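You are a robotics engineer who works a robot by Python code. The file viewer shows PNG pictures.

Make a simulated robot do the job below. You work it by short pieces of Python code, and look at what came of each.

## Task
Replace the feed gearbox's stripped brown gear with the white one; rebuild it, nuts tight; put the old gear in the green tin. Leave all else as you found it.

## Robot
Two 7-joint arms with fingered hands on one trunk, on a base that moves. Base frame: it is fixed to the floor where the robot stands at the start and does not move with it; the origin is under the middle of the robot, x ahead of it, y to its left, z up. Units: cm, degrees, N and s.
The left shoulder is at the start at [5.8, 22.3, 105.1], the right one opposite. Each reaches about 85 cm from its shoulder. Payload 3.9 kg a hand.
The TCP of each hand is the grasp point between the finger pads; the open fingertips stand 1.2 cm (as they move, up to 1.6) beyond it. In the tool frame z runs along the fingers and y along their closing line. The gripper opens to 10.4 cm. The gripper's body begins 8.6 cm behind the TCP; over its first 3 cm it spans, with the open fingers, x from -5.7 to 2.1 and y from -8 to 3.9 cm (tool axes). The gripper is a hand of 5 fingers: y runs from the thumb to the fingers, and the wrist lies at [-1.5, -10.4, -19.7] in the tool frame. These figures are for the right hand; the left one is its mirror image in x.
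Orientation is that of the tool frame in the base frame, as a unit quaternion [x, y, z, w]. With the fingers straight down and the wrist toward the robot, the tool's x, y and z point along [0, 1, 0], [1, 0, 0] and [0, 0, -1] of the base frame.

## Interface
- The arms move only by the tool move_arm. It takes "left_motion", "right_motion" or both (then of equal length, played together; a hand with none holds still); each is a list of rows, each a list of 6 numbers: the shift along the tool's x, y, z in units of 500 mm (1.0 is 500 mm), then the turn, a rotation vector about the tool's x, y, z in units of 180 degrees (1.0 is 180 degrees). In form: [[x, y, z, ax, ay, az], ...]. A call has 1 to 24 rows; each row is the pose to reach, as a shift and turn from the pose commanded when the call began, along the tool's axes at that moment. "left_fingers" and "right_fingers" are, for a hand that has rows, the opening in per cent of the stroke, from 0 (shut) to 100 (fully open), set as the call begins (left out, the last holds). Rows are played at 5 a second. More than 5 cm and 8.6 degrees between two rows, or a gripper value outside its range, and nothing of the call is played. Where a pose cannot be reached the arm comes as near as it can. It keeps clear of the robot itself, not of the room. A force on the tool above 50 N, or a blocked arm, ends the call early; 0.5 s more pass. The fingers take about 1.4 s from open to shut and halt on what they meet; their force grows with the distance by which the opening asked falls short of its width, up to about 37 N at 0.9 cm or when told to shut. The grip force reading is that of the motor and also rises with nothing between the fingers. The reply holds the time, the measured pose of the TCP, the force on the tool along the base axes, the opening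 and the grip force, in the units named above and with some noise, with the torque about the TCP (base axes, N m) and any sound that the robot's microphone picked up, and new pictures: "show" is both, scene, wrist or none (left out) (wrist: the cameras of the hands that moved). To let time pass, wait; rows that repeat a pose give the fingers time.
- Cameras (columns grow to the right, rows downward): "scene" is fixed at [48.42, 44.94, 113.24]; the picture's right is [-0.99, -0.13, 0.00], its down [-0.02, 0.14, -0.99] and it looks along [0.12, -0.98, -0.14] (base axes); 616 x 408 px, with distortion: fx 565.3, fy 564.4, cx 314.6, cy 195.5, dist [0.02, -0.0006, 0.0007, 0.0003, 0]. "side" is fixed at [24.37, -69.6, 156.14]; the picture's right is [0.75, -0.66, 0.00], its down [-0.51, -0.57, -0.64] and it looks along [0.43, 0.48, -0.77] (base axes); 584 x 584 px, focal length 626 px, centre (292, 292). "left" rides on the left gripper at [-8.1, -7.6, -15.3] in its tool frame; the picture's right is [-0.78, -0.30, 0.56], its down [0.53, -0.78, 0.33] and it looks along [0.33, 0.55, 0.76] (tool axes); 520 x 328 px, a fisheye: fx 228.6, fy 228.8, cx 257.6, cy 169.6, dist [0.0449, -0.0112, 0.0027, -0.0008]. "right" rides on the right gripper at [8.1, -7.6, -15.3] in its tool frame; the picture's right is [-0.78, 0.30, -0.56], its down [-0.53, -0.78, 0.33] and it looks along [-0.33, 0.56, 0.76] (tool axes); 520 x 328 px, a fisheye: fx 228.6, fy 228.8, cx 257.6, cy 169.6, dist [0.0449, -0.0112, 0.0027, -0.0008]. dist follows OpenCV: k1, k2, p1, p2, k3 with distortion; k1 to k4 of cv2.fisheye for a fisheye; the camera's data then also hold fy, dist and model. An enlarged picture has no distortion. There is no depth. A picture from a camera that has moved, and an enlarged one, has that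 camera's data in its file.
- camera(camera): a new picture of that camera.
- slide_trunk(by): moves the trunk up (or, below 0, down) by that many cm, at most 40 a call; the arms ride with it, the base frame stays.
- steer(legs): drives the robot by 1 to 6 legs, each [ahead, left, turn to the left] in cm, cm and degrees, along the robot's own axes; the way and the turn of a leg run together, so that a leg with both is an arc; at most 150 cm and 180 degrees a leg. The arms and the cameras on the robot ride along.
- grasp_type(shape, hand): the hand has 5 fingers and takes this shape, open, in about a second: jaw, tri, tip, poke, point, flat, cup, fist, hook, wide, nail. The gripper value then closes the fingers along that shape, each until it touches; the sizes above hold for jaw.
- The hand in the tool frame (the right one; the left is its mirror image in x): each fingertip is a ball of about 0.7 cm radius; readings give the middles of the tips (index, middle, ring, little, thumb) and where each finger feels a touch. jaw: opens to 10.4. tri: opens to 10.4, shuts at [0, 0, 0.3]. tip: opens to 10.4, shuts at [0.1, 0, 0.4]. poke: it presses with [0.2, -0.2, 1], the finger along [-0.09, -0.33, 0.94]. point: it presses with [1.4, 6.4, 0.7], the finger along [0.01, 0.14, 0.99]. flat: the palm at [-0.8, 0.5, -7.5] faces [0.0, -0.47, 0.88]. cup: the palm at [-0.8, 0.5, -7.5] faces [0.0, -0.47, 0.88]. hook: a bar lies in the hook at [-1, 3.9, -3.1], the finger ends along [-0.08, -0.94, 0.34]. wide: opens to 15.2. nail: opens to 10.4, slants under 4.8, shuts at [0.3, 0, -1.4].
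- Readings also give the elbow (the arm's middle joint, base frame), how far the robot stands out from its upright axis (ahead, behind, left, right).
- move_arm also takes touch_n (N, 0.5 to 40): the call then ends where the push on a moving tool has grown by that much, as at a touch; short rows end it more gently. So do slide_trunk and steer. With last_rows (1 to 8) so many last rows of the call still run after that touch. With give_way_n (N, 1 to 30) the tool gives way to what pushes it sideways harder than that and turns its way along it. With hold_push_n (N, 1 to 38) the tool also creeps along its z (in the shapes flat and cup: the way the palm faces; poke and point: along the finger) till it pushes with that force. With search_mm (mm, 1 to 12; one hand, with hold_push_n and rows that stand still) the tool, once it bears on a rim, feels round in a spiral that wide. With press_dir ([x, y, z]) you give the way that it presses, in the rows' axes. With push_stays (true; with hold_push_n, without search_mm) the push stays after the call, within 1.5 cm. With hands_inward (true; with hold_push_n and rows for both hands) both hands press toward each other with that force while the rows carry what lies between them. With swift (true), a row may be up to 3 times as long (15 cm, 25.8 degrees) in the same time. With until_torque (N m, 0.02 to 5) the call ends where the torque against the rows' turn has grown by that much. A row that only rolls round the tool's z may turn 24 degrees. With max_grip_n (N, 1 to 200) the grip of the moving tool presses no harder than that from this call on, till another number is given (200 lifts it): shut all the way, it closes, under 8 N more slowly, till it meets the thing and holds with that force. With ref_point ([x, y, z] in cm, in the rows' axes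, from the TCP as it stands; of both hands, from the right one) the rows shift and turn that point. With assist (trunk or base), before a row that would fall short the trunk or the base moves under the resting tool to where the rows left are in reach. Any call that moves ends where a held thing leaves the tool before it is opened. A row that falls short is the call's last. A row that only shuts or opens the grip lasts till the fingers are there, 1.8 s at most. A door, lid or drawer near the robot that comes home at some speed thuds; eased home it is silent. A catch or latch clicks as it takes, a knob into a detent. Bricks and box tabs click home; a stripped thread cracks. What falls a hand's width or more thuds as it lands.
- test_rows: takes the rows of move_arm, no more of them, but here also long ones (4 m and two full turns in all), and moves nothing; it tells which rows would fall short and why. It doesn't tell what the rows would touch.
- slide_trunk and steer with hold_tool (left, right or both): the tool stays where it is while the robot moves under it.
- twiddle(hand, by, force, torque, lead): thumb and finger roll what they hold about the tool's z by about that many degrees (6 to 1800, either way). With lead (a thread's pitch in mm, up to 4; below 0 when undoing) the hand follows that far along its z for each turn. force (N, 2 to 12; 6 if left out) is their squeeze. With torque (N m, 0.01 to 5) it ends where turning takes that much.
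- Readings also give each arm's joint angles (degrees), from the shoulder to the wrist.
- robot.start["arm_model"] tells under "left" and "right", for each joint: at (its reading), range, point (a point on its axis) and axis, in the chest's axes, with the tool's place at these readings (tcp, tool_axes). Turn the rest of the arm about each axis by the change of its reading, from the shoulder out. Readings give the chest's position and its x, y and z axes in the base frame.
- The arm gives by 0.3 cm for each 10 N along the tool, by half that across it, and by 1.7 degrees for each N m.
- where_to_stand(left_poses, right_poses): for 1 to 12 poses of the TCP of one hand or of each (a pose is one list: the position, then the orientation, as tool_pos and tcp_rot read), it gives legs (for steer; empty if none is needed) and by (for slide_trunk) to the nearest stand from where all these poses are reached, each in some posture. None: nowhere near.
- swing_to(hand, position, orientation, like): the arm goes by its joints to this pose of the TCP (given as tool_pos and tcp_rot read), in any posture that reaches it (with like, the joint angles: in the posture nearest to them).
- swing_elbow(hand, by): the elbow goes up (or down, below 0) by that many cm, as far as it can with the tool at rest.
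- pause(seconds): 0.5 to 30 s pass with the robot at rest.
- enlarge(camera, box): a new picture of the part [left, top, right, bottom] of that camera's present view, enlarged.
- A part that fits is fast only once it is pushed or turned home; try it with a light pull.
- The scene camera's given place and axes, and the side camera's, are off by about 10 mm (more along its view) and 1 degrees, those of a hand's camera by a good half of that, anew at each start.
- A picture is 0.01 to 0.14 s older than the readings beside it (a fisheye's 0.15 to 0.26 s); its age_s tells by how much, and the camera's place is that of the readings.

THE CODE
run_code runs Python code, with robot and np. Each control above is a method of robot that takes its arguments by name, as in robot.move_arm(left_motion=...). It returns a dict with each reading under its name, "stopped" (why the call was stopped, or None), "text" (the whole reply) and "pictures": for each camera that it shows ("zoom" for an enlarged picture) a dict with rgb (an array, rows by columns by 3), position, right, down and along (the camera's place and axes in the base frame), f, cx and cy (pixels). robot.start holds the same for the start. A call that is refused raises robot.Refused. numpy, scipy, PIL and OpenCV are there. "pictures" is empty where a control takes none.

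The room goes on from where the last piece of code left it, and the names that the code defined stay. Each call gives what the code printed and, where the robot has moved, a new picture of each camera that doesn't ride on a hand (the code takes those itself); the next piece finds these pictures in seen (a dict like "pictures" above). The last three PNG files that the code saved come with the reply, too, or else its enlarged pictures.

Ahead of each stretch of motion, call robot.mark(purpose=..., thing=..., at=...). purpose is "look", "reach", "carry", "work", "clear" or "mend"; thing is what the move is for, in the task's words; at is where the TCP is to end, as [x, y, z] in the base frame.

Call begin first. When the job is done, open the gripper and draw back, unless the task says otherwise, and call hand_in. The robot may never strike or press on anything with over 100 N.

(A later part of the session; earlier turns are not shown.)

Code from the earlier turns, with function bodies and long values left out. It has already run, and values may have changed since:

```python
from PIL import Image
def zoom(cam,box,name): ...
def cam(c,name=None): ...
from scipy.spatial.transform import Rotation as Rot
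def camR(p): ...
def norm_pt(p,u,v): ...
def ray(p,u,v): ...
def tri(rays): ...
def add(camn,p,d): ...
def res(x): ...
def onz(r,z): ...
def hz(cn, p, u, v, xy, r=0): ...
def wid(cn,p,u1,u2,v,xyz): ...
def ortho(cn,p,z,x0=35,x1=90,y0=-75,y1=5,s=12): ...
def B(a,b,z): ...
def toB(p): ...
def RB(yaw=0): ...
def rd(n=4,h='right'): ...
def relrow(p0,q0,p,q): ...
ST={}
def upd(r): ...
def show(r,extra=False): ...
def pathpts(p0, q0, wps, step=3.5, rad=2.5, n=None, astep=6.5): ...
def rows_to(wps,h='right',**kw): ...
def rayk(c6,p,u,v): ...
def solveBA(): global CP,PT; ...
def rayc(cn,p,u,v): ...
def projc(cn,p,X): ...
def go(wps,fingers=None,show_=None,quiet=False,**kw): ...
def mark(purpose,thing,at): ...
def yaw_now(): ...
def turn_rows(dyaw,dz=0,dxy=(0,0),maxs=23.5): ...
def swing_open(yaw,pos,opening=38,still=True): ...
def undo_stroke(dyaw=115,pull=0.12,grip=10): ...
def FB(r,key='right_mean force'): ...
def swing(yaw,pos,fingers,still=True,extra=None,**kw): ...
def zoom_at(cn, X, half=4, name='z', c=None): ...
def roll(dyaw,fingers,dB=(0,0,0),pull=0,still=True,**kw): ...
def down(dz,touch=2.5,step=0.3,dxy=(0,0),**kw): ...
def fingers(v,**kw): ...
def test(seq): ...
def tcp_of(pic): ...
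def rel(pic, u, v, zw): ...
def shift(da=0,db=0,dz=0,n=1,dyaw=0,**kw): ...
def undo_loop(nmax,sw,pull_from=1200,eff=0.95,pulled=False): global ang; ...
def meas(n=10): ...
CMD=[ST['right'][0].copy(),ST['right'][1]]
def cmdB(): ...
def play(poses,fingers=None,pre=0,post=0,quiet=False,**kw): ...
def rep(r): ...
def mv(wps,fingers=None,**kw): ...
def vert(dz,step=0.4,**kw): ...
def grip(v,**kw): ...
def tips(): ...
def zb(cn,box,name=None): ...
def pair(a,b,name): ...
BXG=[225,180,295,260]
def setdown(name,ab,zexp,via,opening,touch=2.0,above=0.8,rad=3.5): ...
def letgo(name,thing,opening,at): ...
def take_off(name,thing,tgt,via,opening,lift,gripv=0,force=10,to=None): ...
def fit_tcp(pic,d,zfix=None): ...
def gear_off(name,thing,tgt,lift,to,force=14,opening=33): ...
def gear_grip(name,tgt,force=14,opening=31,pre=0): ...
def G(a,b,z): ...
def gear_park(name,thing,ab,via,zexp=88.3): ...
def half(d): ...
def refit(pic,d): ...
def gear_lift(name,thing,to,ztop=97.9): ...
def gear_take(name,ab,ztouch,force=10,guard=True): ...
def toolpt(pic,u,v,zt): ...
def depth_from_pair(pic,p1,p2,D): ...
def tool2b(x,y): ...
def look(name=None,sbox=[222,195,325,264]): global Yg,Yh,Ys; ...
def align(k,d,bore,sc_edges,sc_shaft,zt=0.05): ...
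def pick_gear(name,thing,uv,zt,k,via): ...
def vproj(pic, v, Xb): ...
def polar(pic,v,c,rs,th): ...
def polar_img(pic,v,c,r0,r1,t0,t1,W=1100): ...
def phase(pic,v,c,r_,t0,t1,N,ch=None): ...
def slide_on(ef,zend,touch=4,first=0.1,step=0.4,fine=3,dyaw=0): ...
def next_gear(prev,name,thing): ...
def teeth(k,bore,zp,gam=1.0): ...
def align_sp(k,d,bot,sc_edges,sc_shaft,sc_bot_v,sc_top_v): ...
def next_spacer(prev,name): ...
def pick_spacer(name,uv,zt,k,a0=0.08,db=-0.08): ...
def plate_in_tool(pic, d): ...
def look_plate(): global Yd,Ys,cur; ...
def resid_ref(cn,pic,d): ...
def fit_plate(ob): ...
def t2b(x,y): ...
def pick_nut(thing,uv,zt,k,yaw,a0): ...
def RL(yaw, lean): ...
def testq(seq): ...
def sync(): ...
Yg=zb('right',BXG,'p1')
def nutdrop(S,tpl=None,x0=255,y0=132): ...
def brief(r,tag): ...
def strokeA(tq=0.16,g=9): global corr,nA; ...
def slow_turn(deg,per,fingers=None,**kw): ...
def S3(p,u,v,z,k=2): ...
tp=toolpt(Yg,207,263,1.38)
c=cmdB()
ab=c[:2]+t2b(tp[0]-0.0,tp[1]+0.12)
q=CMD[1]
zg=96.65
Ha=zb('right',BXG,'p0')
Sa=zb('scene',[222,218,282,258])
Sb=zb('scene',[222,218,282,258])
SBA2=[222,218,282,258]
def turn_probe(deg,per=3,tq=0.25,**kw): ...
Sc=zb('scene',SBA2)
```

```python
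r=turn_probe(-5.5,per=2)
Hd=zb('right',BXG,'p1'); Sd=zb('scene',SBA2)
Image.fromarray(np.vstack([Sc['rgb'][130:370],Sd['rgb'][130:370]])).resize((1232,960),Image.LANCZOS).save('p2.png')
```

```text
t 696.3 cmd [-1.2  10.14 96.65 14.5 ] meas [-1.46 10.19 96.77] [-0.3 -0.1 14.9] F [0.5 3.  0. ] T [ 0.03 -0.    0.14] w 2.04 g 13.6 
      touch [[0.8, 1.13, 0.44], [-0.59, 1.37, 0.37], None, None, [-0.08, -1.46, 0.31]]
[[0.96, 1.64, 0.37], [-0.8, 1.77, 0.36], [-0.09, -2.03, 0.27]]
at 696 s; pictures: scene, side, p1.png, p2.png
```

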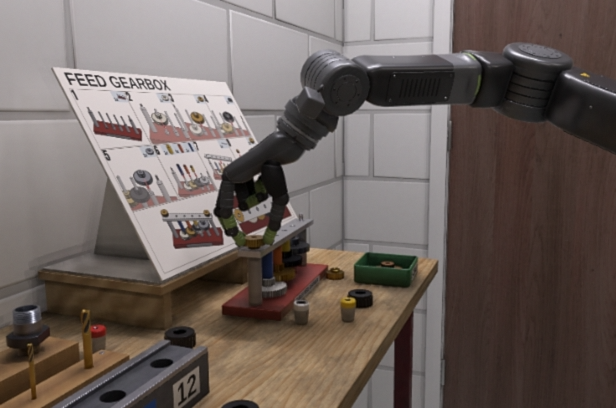

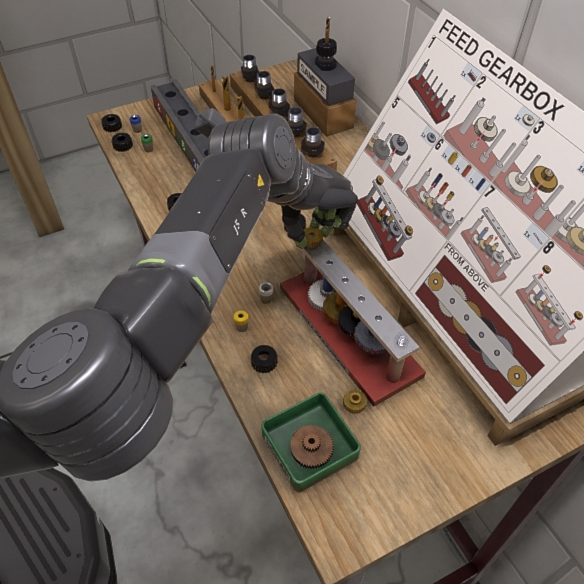

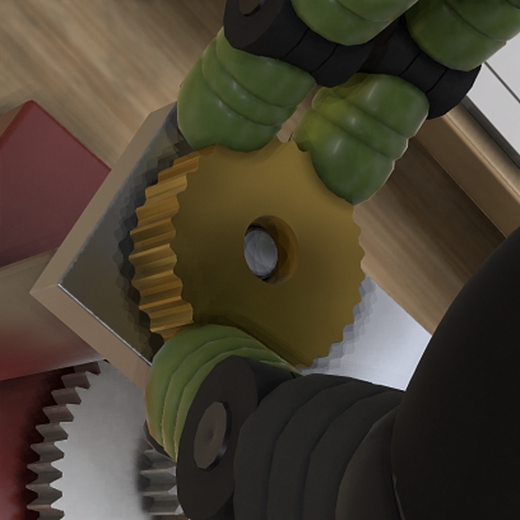

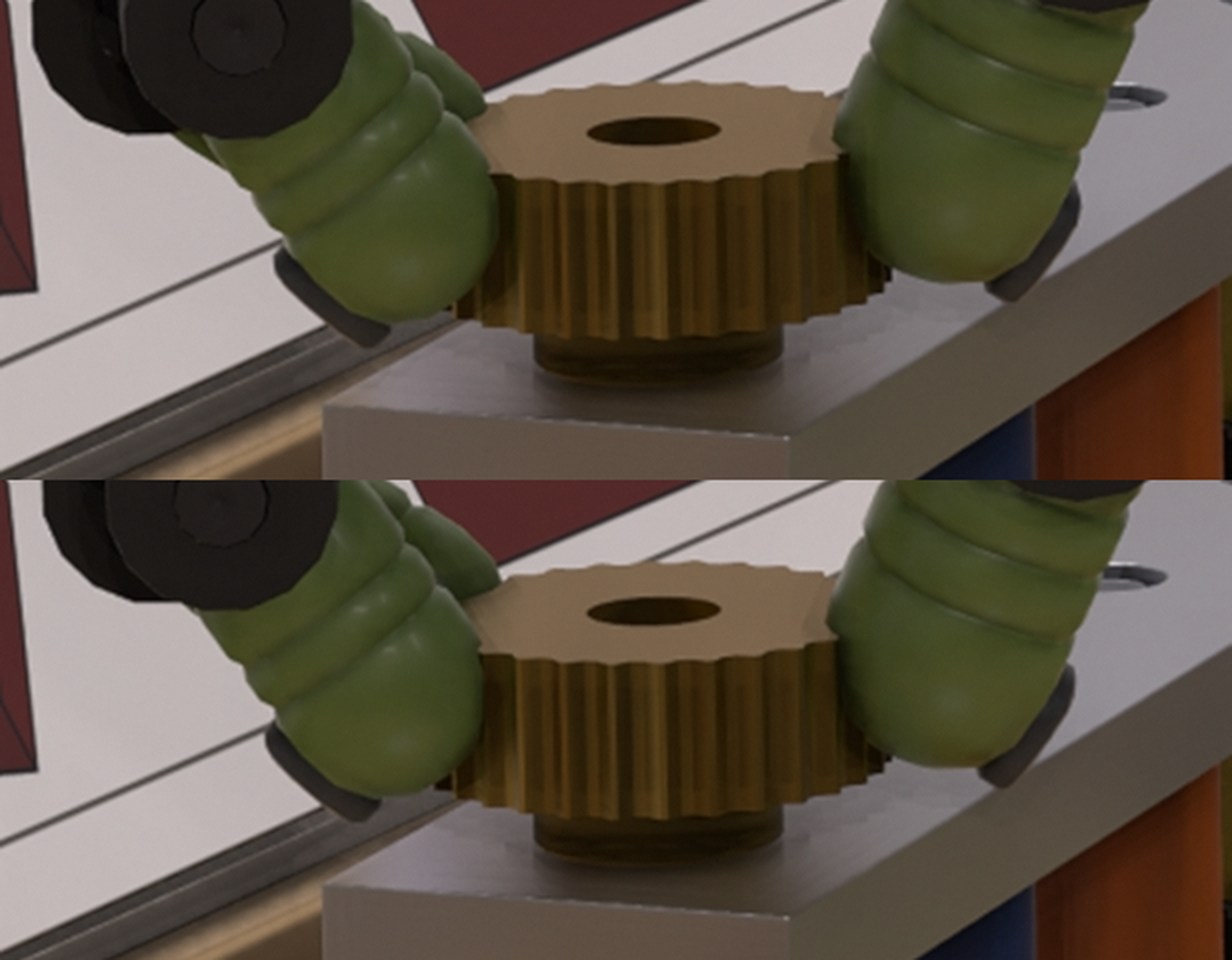

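```python
r=turn_probe(-12,per=2,tq=0.2,max_grip_n=22,right_fingers=0)
He=zb('right',BXG,'p1'); Se=zb('scene',SBA2)
Image.fromarray(np.vstack([Sd['rgb'][130:370],Se['rgb'][130:370]])).resize((1232,960),Image.LANCZOS).save('p2.png')
```

```text
t 698.1 cmd [-1.2  10.14 96.65  2.5 ] meas [-1.46 10.23 96.78] [-0.1  0.2  3.4] F [-2.2  2.7  0.4] T [0.02 0.   0.29] w 1.73 g 21.9 
      touch [[0.67, 1.07, 0.38], [-0.62, 1.24, 0.38], None, None, [-0.08, -1.45, 0.28]]
[[0.87, 1.42, 0.44], [-0.7, 1.68, 0.33], [-0.18, -1.92, 0.28]]
at 698 s; pictures: scene, side, p1.png, p2.png
```

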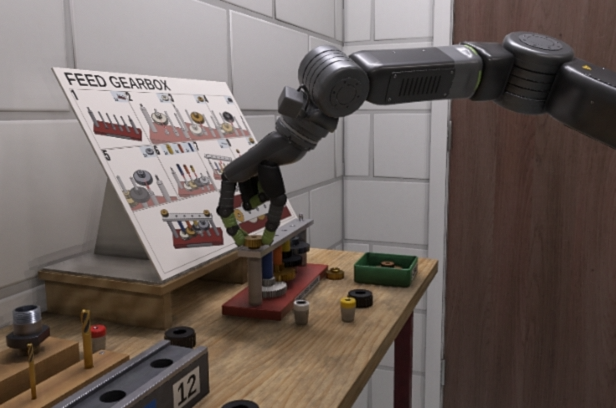

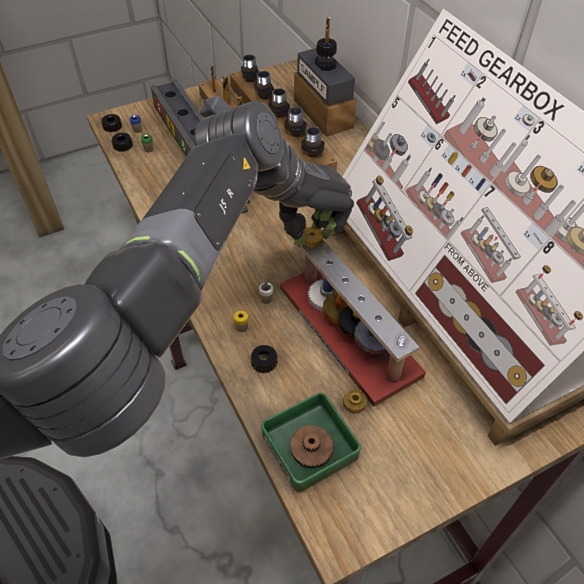

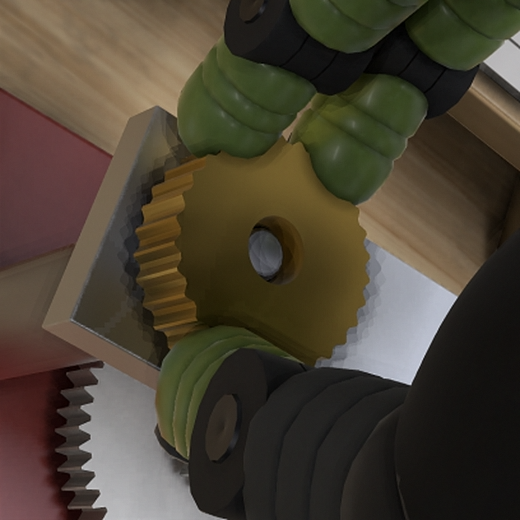

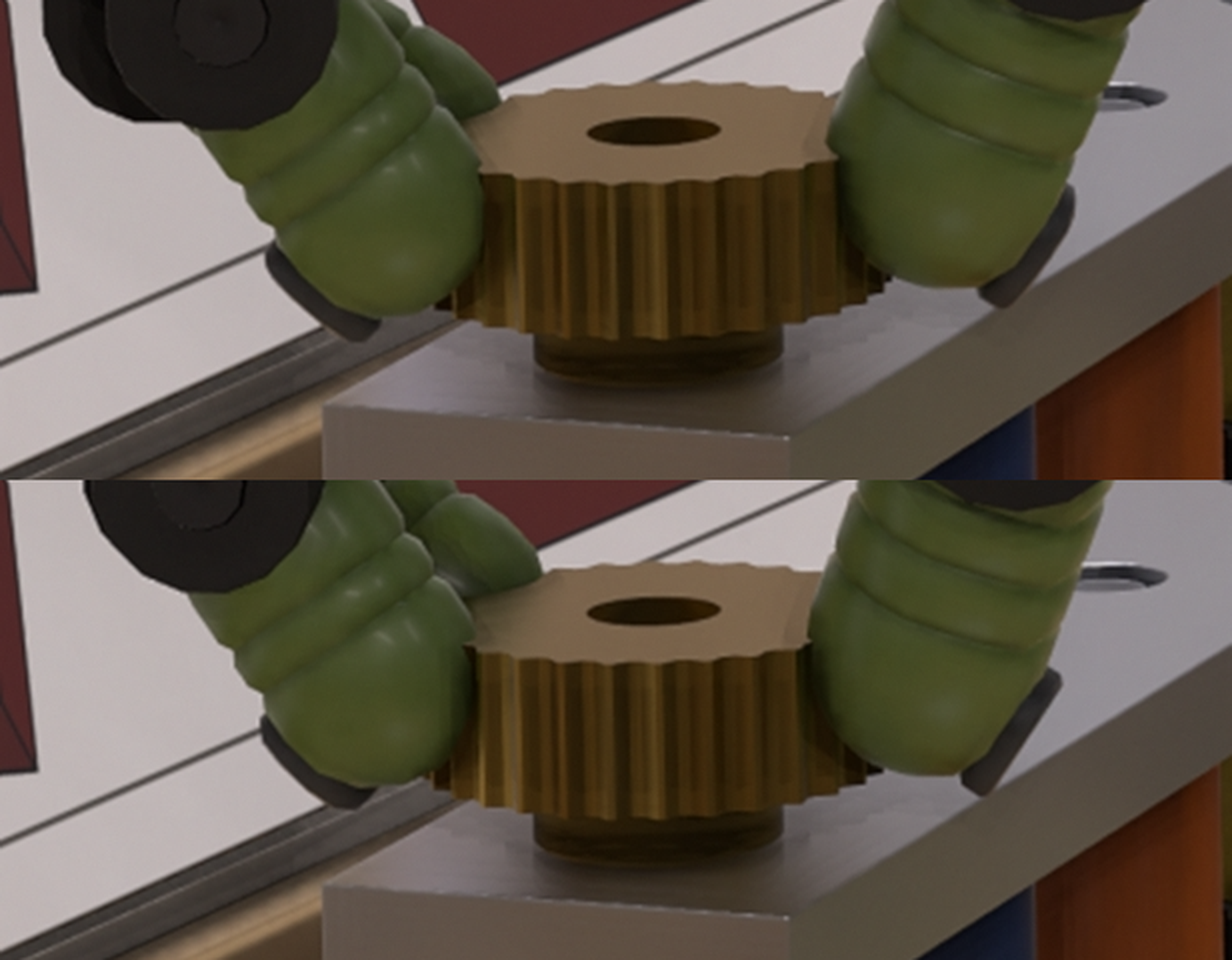

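```python
NB=np.array([-5.62,-9.95])
for y in (-60,-66,-72,-80):
    print(y); test([(B(-1.5,10,99.5),0),(B(-4,0,101),y/2),(B(*NB,100),y),(B(*NB,93),y),(B(*NB,87.4),y)])
for (a,b,yw) in [(-12,21,90),(-12,21,80),(-12,18,85)]:
    print(a,b,yw)
    seq=[(B(-4,0,101),RB(-30)),(B(*NB,92),RB(-60)),(B(-8,-3,94),RB(-10)),(B(-10,8,94),RB(40)),(B(a,b,93),RB(yw))]+[(B(a,b,88),RL(yw,l)) for l in (30,60,82,50,20,-10,-25,10,40,68,30,0)]
    testq(seq)
```

```text
-60
every row is in reach
-66
every row is in reach
-72
every row is in reach
-80
every row is in reach
-12 21 90
right hand would fall short: row 12, 13 (row 12: joint 1, 2 at its end (1 is at the shoulder); short by 0.1 cm and 15.0 degrees; another posture of the arm reaches the last pose; with assist the robot looks for a place from which the rows are in reach)
-12 21 80
right hand would fall short: row 12 (row 12: joint 1, 2 at its end (1 is at the shoulder); short by 0.1 cm and 6.0 degrees; another posture of the arm reaches the last pose; with assist the robot looks for a place from which the rows are in reach)
-12 18 85
right hand would fall short: row 12 (row 12: joint 1, 2 at its end (1 is at the shoulder); short by 0.1 cm and 3.0 degrees; another posture of the arm reaches the last pose; with assist the robot looks for a place from which the rows are in reach)
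at 698 s; pictures: scene, side
```

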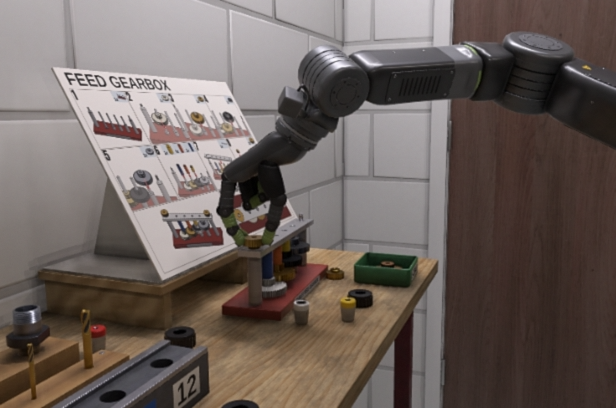

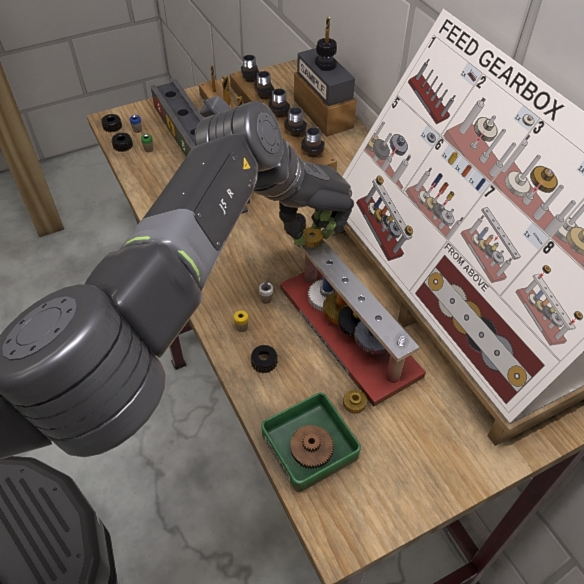

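```python
CMD[:]=[B(-1.42,10.1,96.72),RB(2.5)]
mark('clear','nut',B(-2,9,99.5))
r=grip(40,quiet=True)
mark('mend','nut',B(*NB,87.4))
r=mv([(B(-1.42,10.1,100),CMD[1]),B(-5,-2,101),(B(-5.9,-9.6,100),RB(-62))],rad=3,step=3.2)
r=upd(robot.grasp_type(shape='tip',hand='right'))
r=mv([(B(*NB,96),RB(-75)),(B(*NB,90.0),RB(-75))],fingers=37,rad=2,n=10,post=1); tips()
Yg=zb('right',[205,170,325,290],'p0')
z1=zoom_at('side',B(-6,-10,89),half=7,name=None); Image.fromarray(z1['rgb']).resize((1168,1168),Image.LANCZOS).save('p1.png')
z2=zoom_at('scene',B(-6,-10,89.5),half=5,name=None); Image.fromarray(z2['rgb']).resize((1232,822),Image.LANCZOS).save('p2.png')
```

```text
t 702.8 cmd [ -5.9  -9.6 100.  -62. ] meas [ -5.75  -9.66 100.16] [ -0.2  -0.1 -61.9] F [-0.2 -0.5 -0.7] T [ 0.   -0.02  0.  ] w 4.13 g 0.0 
t 706.1 cmd [ -5.62  -9.95  90.   -75.  ] meas [ -5.46 -10.06  90.14] [ -0.4  -0.  -75.1] F [ 0.6 -0.   0.5] T [-0.04  0.04 -0.03] w 3.78 g 0.0 
[[0.03, 2.56, 0.38], [-0.86, -0.42, -4.66], [-2.49, -0.7, -5.49], [-3.64, -0.78, -6.18], [0.04, -2.73, 0.33]]
at 706 s; pictures: scene, side, p0.png, p1.png, p2.png
```

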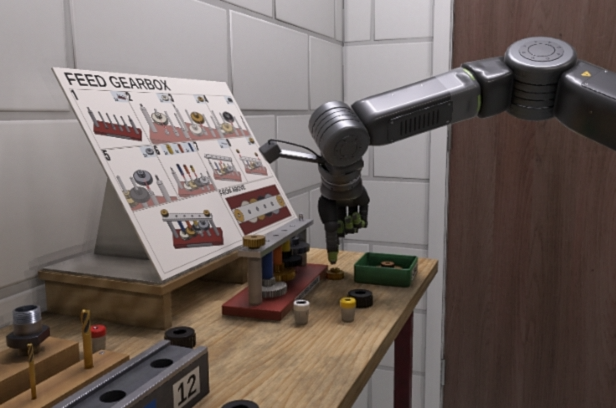

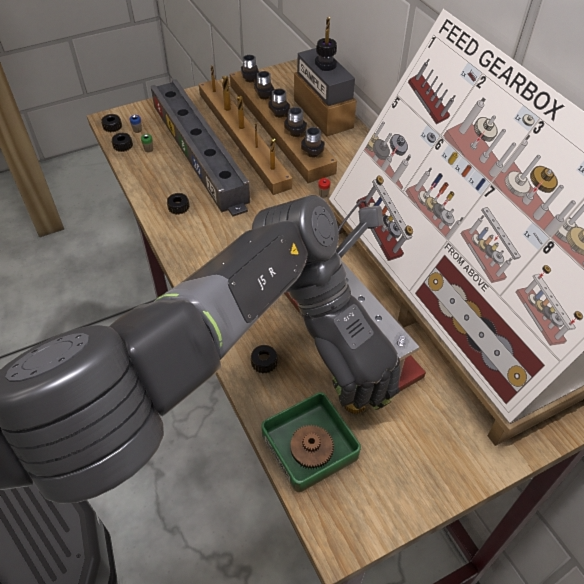

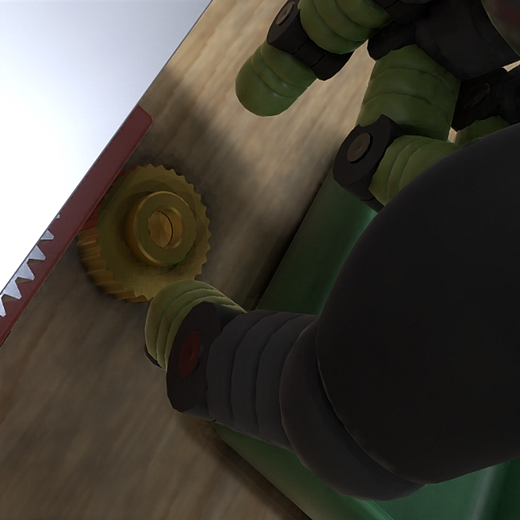

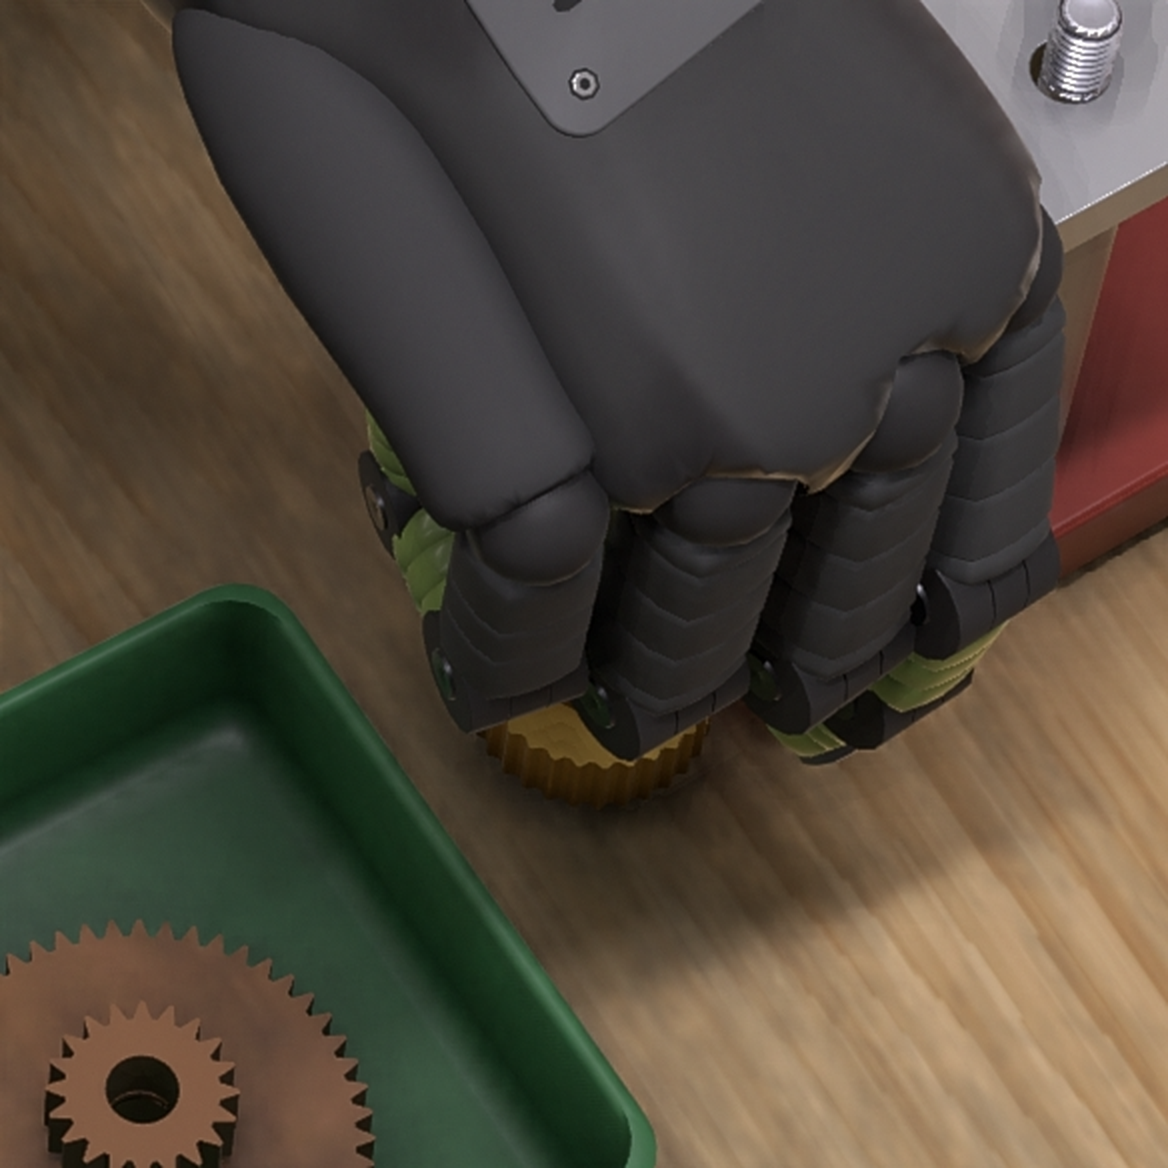

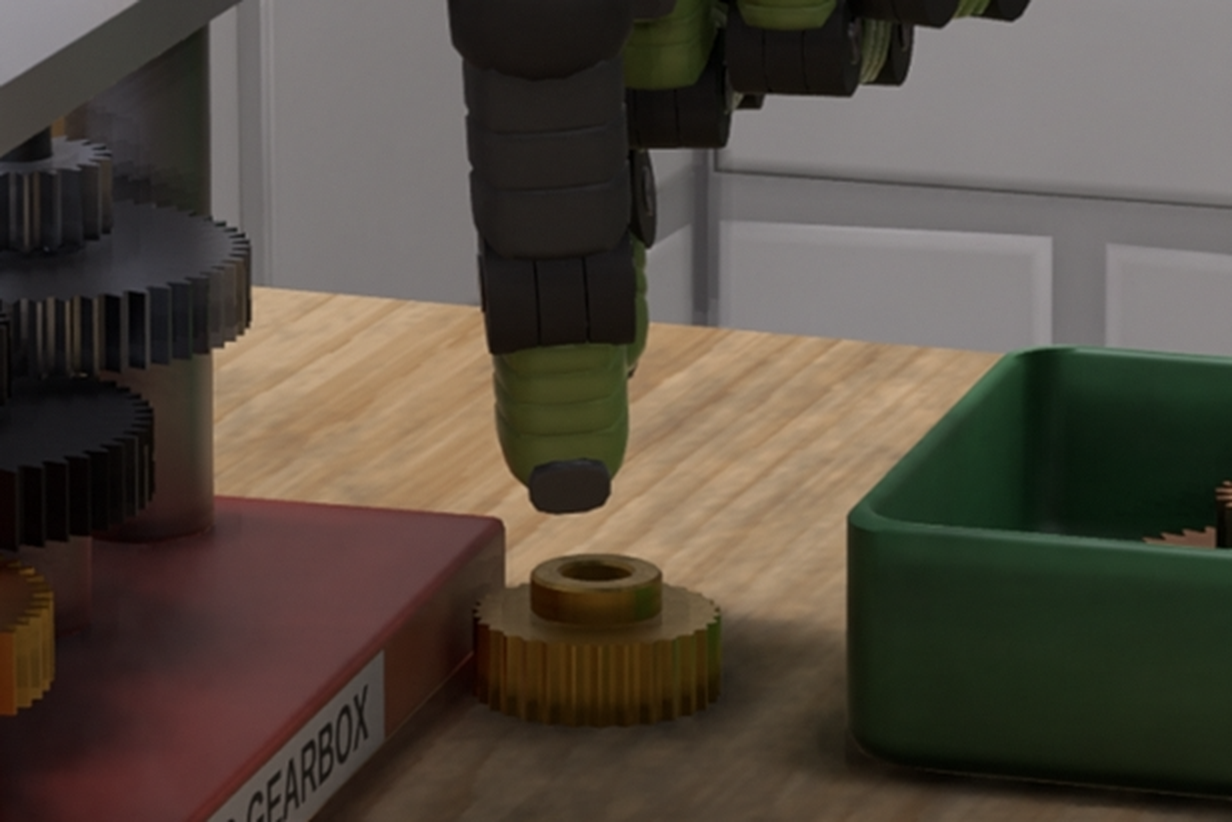

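```python
print(rel(Yg,165,229,87.7)); print(toB(tcp_of(Yg)[0]))
for zt in (2.3,2.4,2.5): print(toolpt(Yg,165,229,zt))
p,q=ST['right']
for nm,v in [('thumb nail',[0.04,-3.1,1.05]),('tcp at nut height',[0,0,2.4])]:
    print(nm,projc('scene',z2,p+q.apply(v))[0]*2)
```

```text
(array([-5.50016447, -9.68813651, 87.7       ]), array([-0.12624691,  0.48069927, -2.52445204]), array([ 0.01140539, -0.5069458 ,  2.52244803]))
[ -5.37391757 -10.16883579  90.22445204]
[ 0.11671454 -0.5917688   2.3       ]
[ 0.06937353 -0.55363719  2.4       ]
[ 0.02203252 -0.51550559  2.5       ]
thumb nail [554.00575696 514.4438546 ]
tcp at nut height [580.30212323 553.0579369 ]
at 706 s; pictures: none, as the robot has not moved
```

```python
c=cmdB(); ab=c[:2]+t2b(0.01,-0.42); q=CMD[1]
zs=[89.6,89.1,88.6,88.15,87.8,87.55,87.35,87.2,87.05]
fr=[0.5,0.9]+[1]*7
r=play([(B(*(c[:2]+(ab-c[:2])*f),z),q) for z,f in zip(zs,fr)],touch_n=2); tips()
if r['stopped']: CMD[:]=[B(*ab,ST['right'][0][2]),q]
Yg=zb('right',BXG,'p0')
z2=zoom_at('scene',B(-6,-10,88),half=3.5,name=None); Image.fromarray(z2['rgb']).resize((1232,822),Image.LANCZOS).save('p2.png')
```

```text
t 708.7 cmd [ -5.51  -9.63  87.14 -75.12] meas [-5.51 -9.63 87.14] [ -0.4  -0.  -75.1] F [ 0.5 -0.2  1.3] T [-0.01  0.02  0.02] w 3.79 g 0.2 STOP stopped in row 9 (right hand): the force on the tool changed by as much as was asked; the commanded pose now lies on the row's line, as far along as t
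      touch [[0.31, 2.73, 1.21], None, None, None, None]
[[0.03, 2.56, 0.38], [-0.86, -0.42, -4.66], [-2.49, -0.7, -5.49], [-3.64, -0.78, -6.18], [0.04, -2.73, 0.33]]
at 709 s; pictures: scene, side, p0.png, p2.png
```

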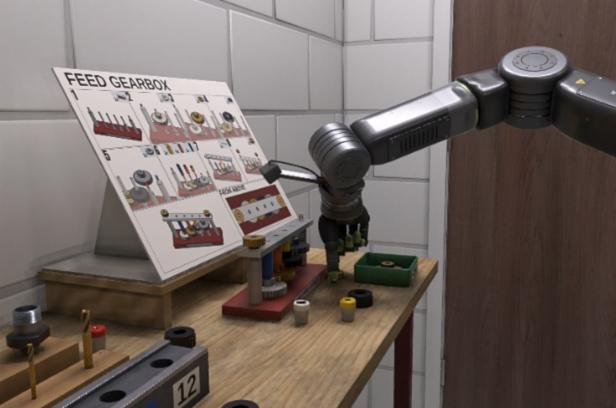

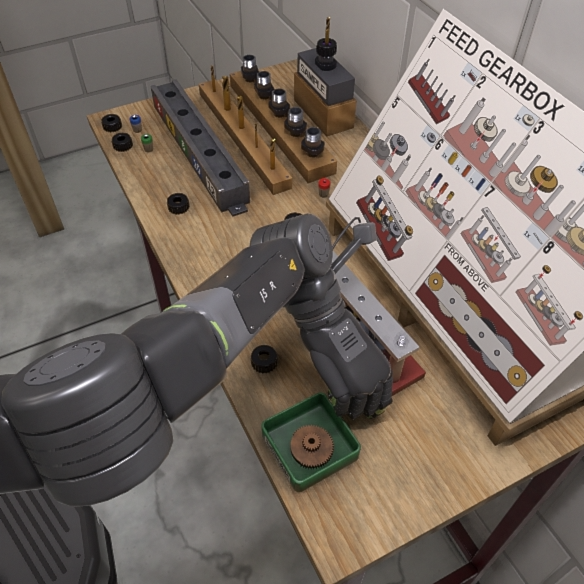

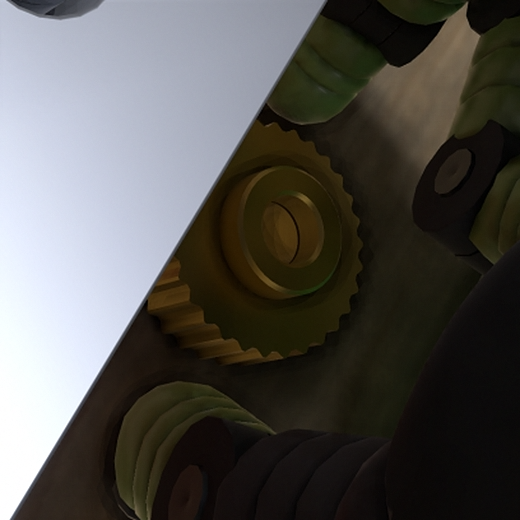

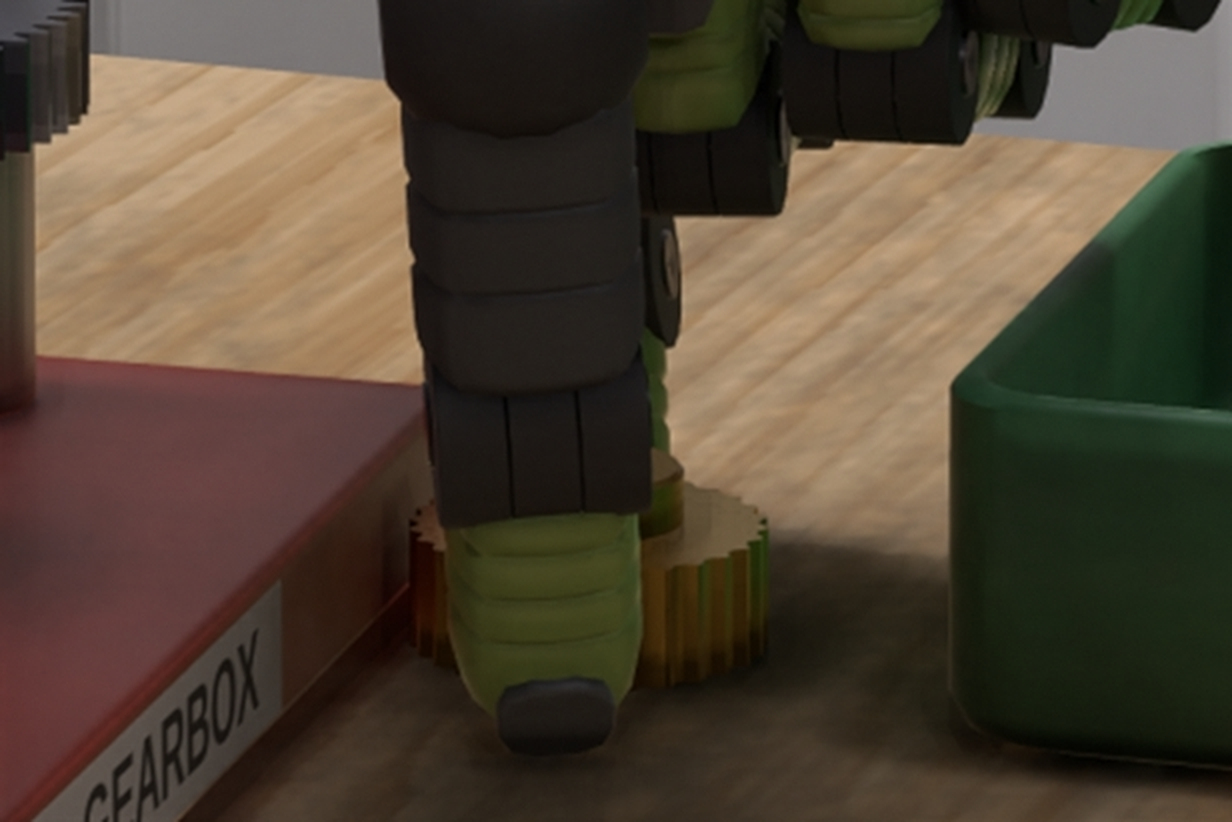

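```python
print(toolpt(Yg,294,230,-0.3))
r=play([],fingers=0,pre=4,max_grip_n=9,hold_push_n=1.5); tips()
H1=zb('right',BXG,'p0')
S1b=zoom_at('scene',B(-6,-10,88),half=3.5,name=None)
tc=r.get('right_touch') or [None]*5
if tc[0] is not None and tc[4] is not None and 1.9<r['right_gripper_width']<2.9:
    r=vert(0.9,step=0.3); tips()
H2=zb('right',BXG,'p1')
S2b=zoom_at('scene',B(-6,-10,88),half=3.5,name=None)
Image.fromarray(np.vstack([S1b['rgb'],S2b['rgb']])).resize((924,1233),Image.LANCZOS).save('p2.png')
```

```text
[-0.19440529  0.17987194 -0.3       ]
t 710.2 cmd [ -5.72  -9.54  87.19 -75.  ] meas [-5.53 -9.49 87.19] [ -0.4  -0.  -75.1] F [ 0.1 -0.6  1.6] T [-0.01 -0.03  0.03] w 2.29 g 9.0 
      touch [[-0.02, 1.49, 0.57], None, None, None, [0.08, -1.48, 0.31]]
[[-0.02, 1.8, 0.36], [-0.85, -0.41, -5.13], [-2.51, -0.75, -5.95], [-3.58, -0.73, -6.58], [-0.03, -2.08, 0.28]]
t 711.2 cmd [ -5.72  -9.54  88.09 -75.  ] meas [-5.63 -9.74 88.07] [ -0.3   0.  -75.1] F [ 0.5 -0.3 -0.5] T [-0.01 -0.01 -0.01] w 2.3 g 8.5 
      touch [[-0.01, 1.38, 0.4], None, None, None, [0.17, -1.41, 0.29]]
[[-0.02, 1.8, 0.36], [-0.81, -0.3, -5.79], [-2.47, -0.49, -6.52], [-3.7, -0.61, -6.97], [-0.03, -2.08, 0.28]]
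at 711 s; pictures: scene, side, p0.png, p1.png, p2.png
```

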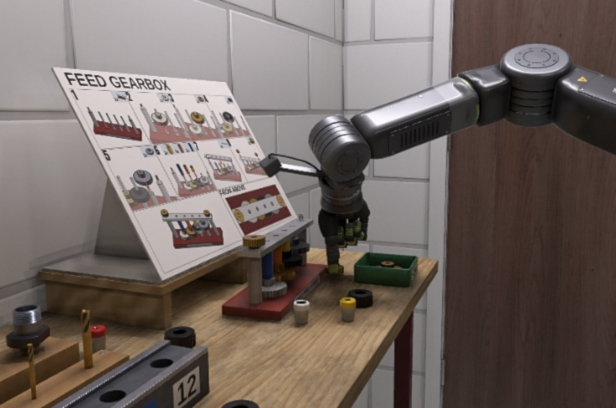

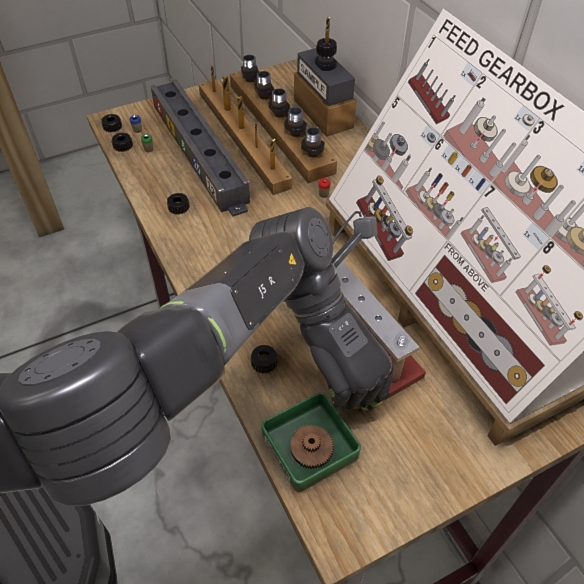

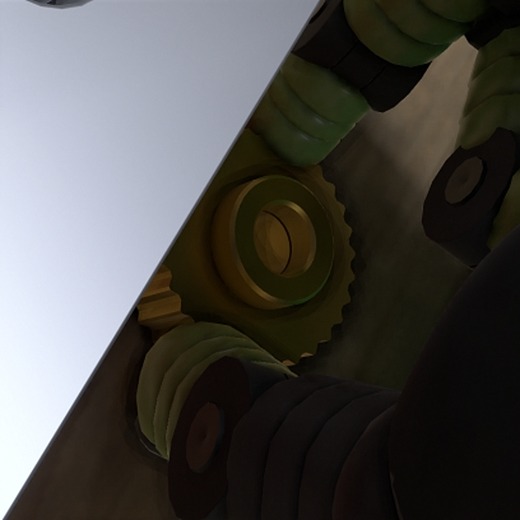

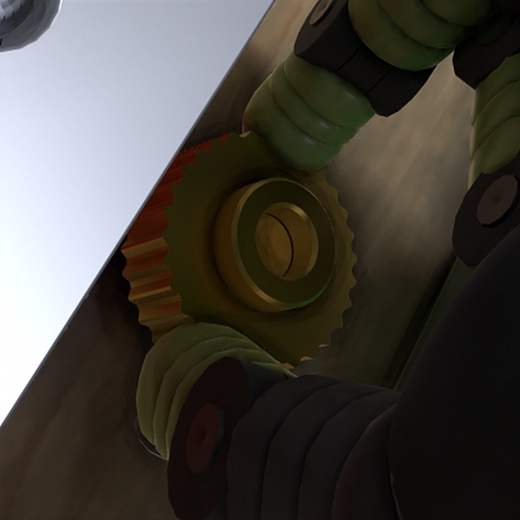

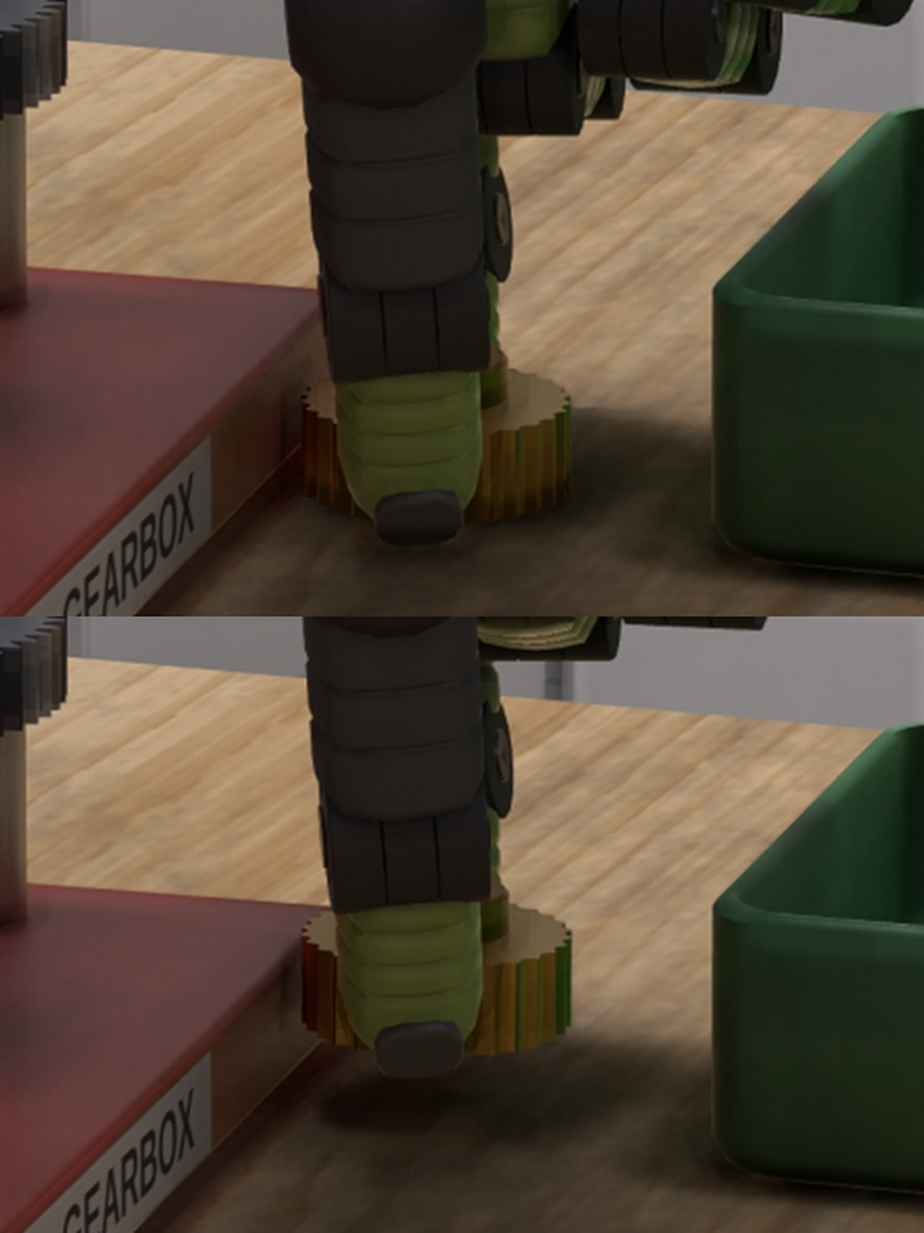

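```python
FA,FBb,FY=-12.0,19.5,84
seq=[(B(-6.2,-9,91.3),RB(-62)),(B(-9.3,-2,91.3),RB(-30)),(B(-11,9,91.3),RB(25)),(B(FA,FBb-1,91.3),RB(68))]+[(B(FA,FBb,z),RL(FY,l)) for l,z in ((25,91),(55,90),(78,88.6),(78,87.7),(50,87.8),(20,88),(-14,88),(10,88.3),(40,88.3),(72,87.4),(30,87.5),(0,87.6))]
testq(seq)
mark('mend','nut',B(FA,FBb,87.8))
c=cmdB()
r=mv([(B(c[0]-0.2,c[1]+0.2,91.3),CMD[1]),B(-9.3,-2,91.4),B(-11,9,91.4),(B(FA,FBb-1,91.2),RB(68))],rad=2.5,n=24); tips()
H3=zb('right',BXG,'p1')
S3b=zoom_at('scene',B(FA,FBb,89),half=5,name='p2')
```

```text
every row is in reach
t 717.2 cmd [-12.   18.5  91.2  68. ] meas [-11.87  18.41  90.99] [ 0.   0.2 67.7] F [ 0.7 -0.8 -0.4] T [-0.02 -0.01 -0.01] w 2.3 g 9.0 
      touch [[-0.02, 1.35, 0.36], None, None, None, [0.05, -1.37, 0.29]]
[[-0.02, 1.8, 0.36], [-0.81, -0.3, -5.79], [-2.49, -0.36, -6.63], [-3.68, -0.5, -7.05], [-0.03, -2.08, 0.28]]
at 717 s; pictures: scene, side, p1.png, p2.png
```

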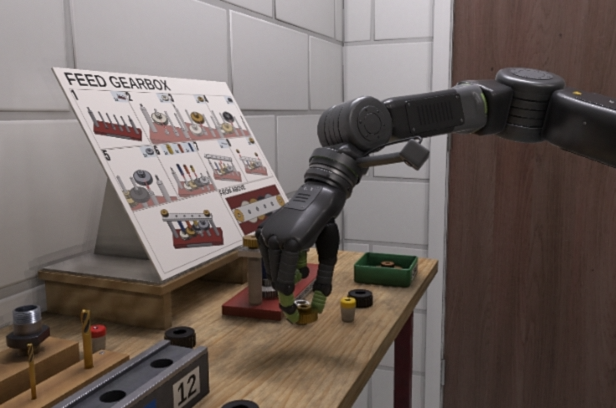

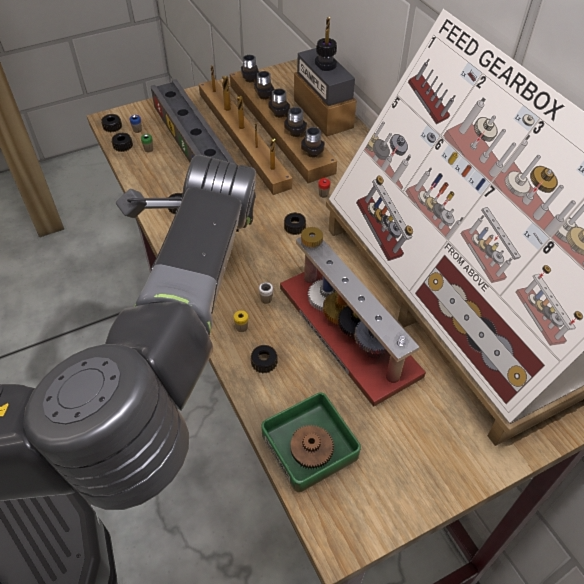

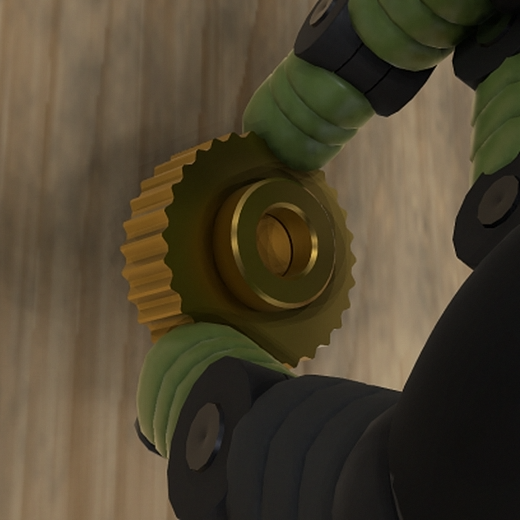

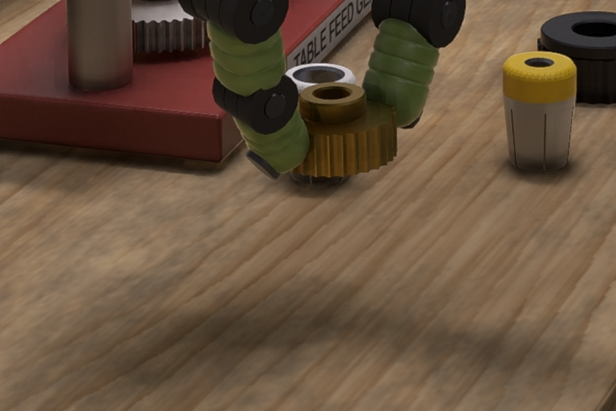

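```python
r=mv([(B(FA,FBb,89.0),RL(FY,77))],n=15,post=1); tips()
print(ST['r']['right_elbow'],toB(ST['r']['right_elbow']),ST['r']['right_joint angles'])
H3=zb('right',BXG,'p1')
S3b=zoom_at('scene',B(FA-3,FBb,89),half=5.5,name=None); Image.fromarray(S3b['rgb']).resize((1232,822),Image.LANCZOS).save('p2.png')
```

```text
t 720.7 cmd [-12.    19.5   89.    70.09] meas [-11.92  19.42  88.97] [-73.6 -38.8  70.2] F [ 0.3  0.5 -0.8] T [0.01 0.02 0.02] w 2.3 g 9.2 
      touch [[-0.01, 1.48, 0.37], None, None, None, [0.05, -1.45, 0.32]]
[[-0.02, 1.8, 0.36], [-0.81, -0.3, -5.79], [-2.49, -0.36, -6.63], [-3.68, -0.5, -7.05], [0.15, -1.97, 0.29]]
[30.22, -43.28, 110.92] [-32.28900233 -14.53921284 110.92      ] [-61.7, 137.2, 47.8, 125.8, -11.9, -60.8, 38.1]
at 721 s; pictures: scene, side, p1.png, p2.png
```

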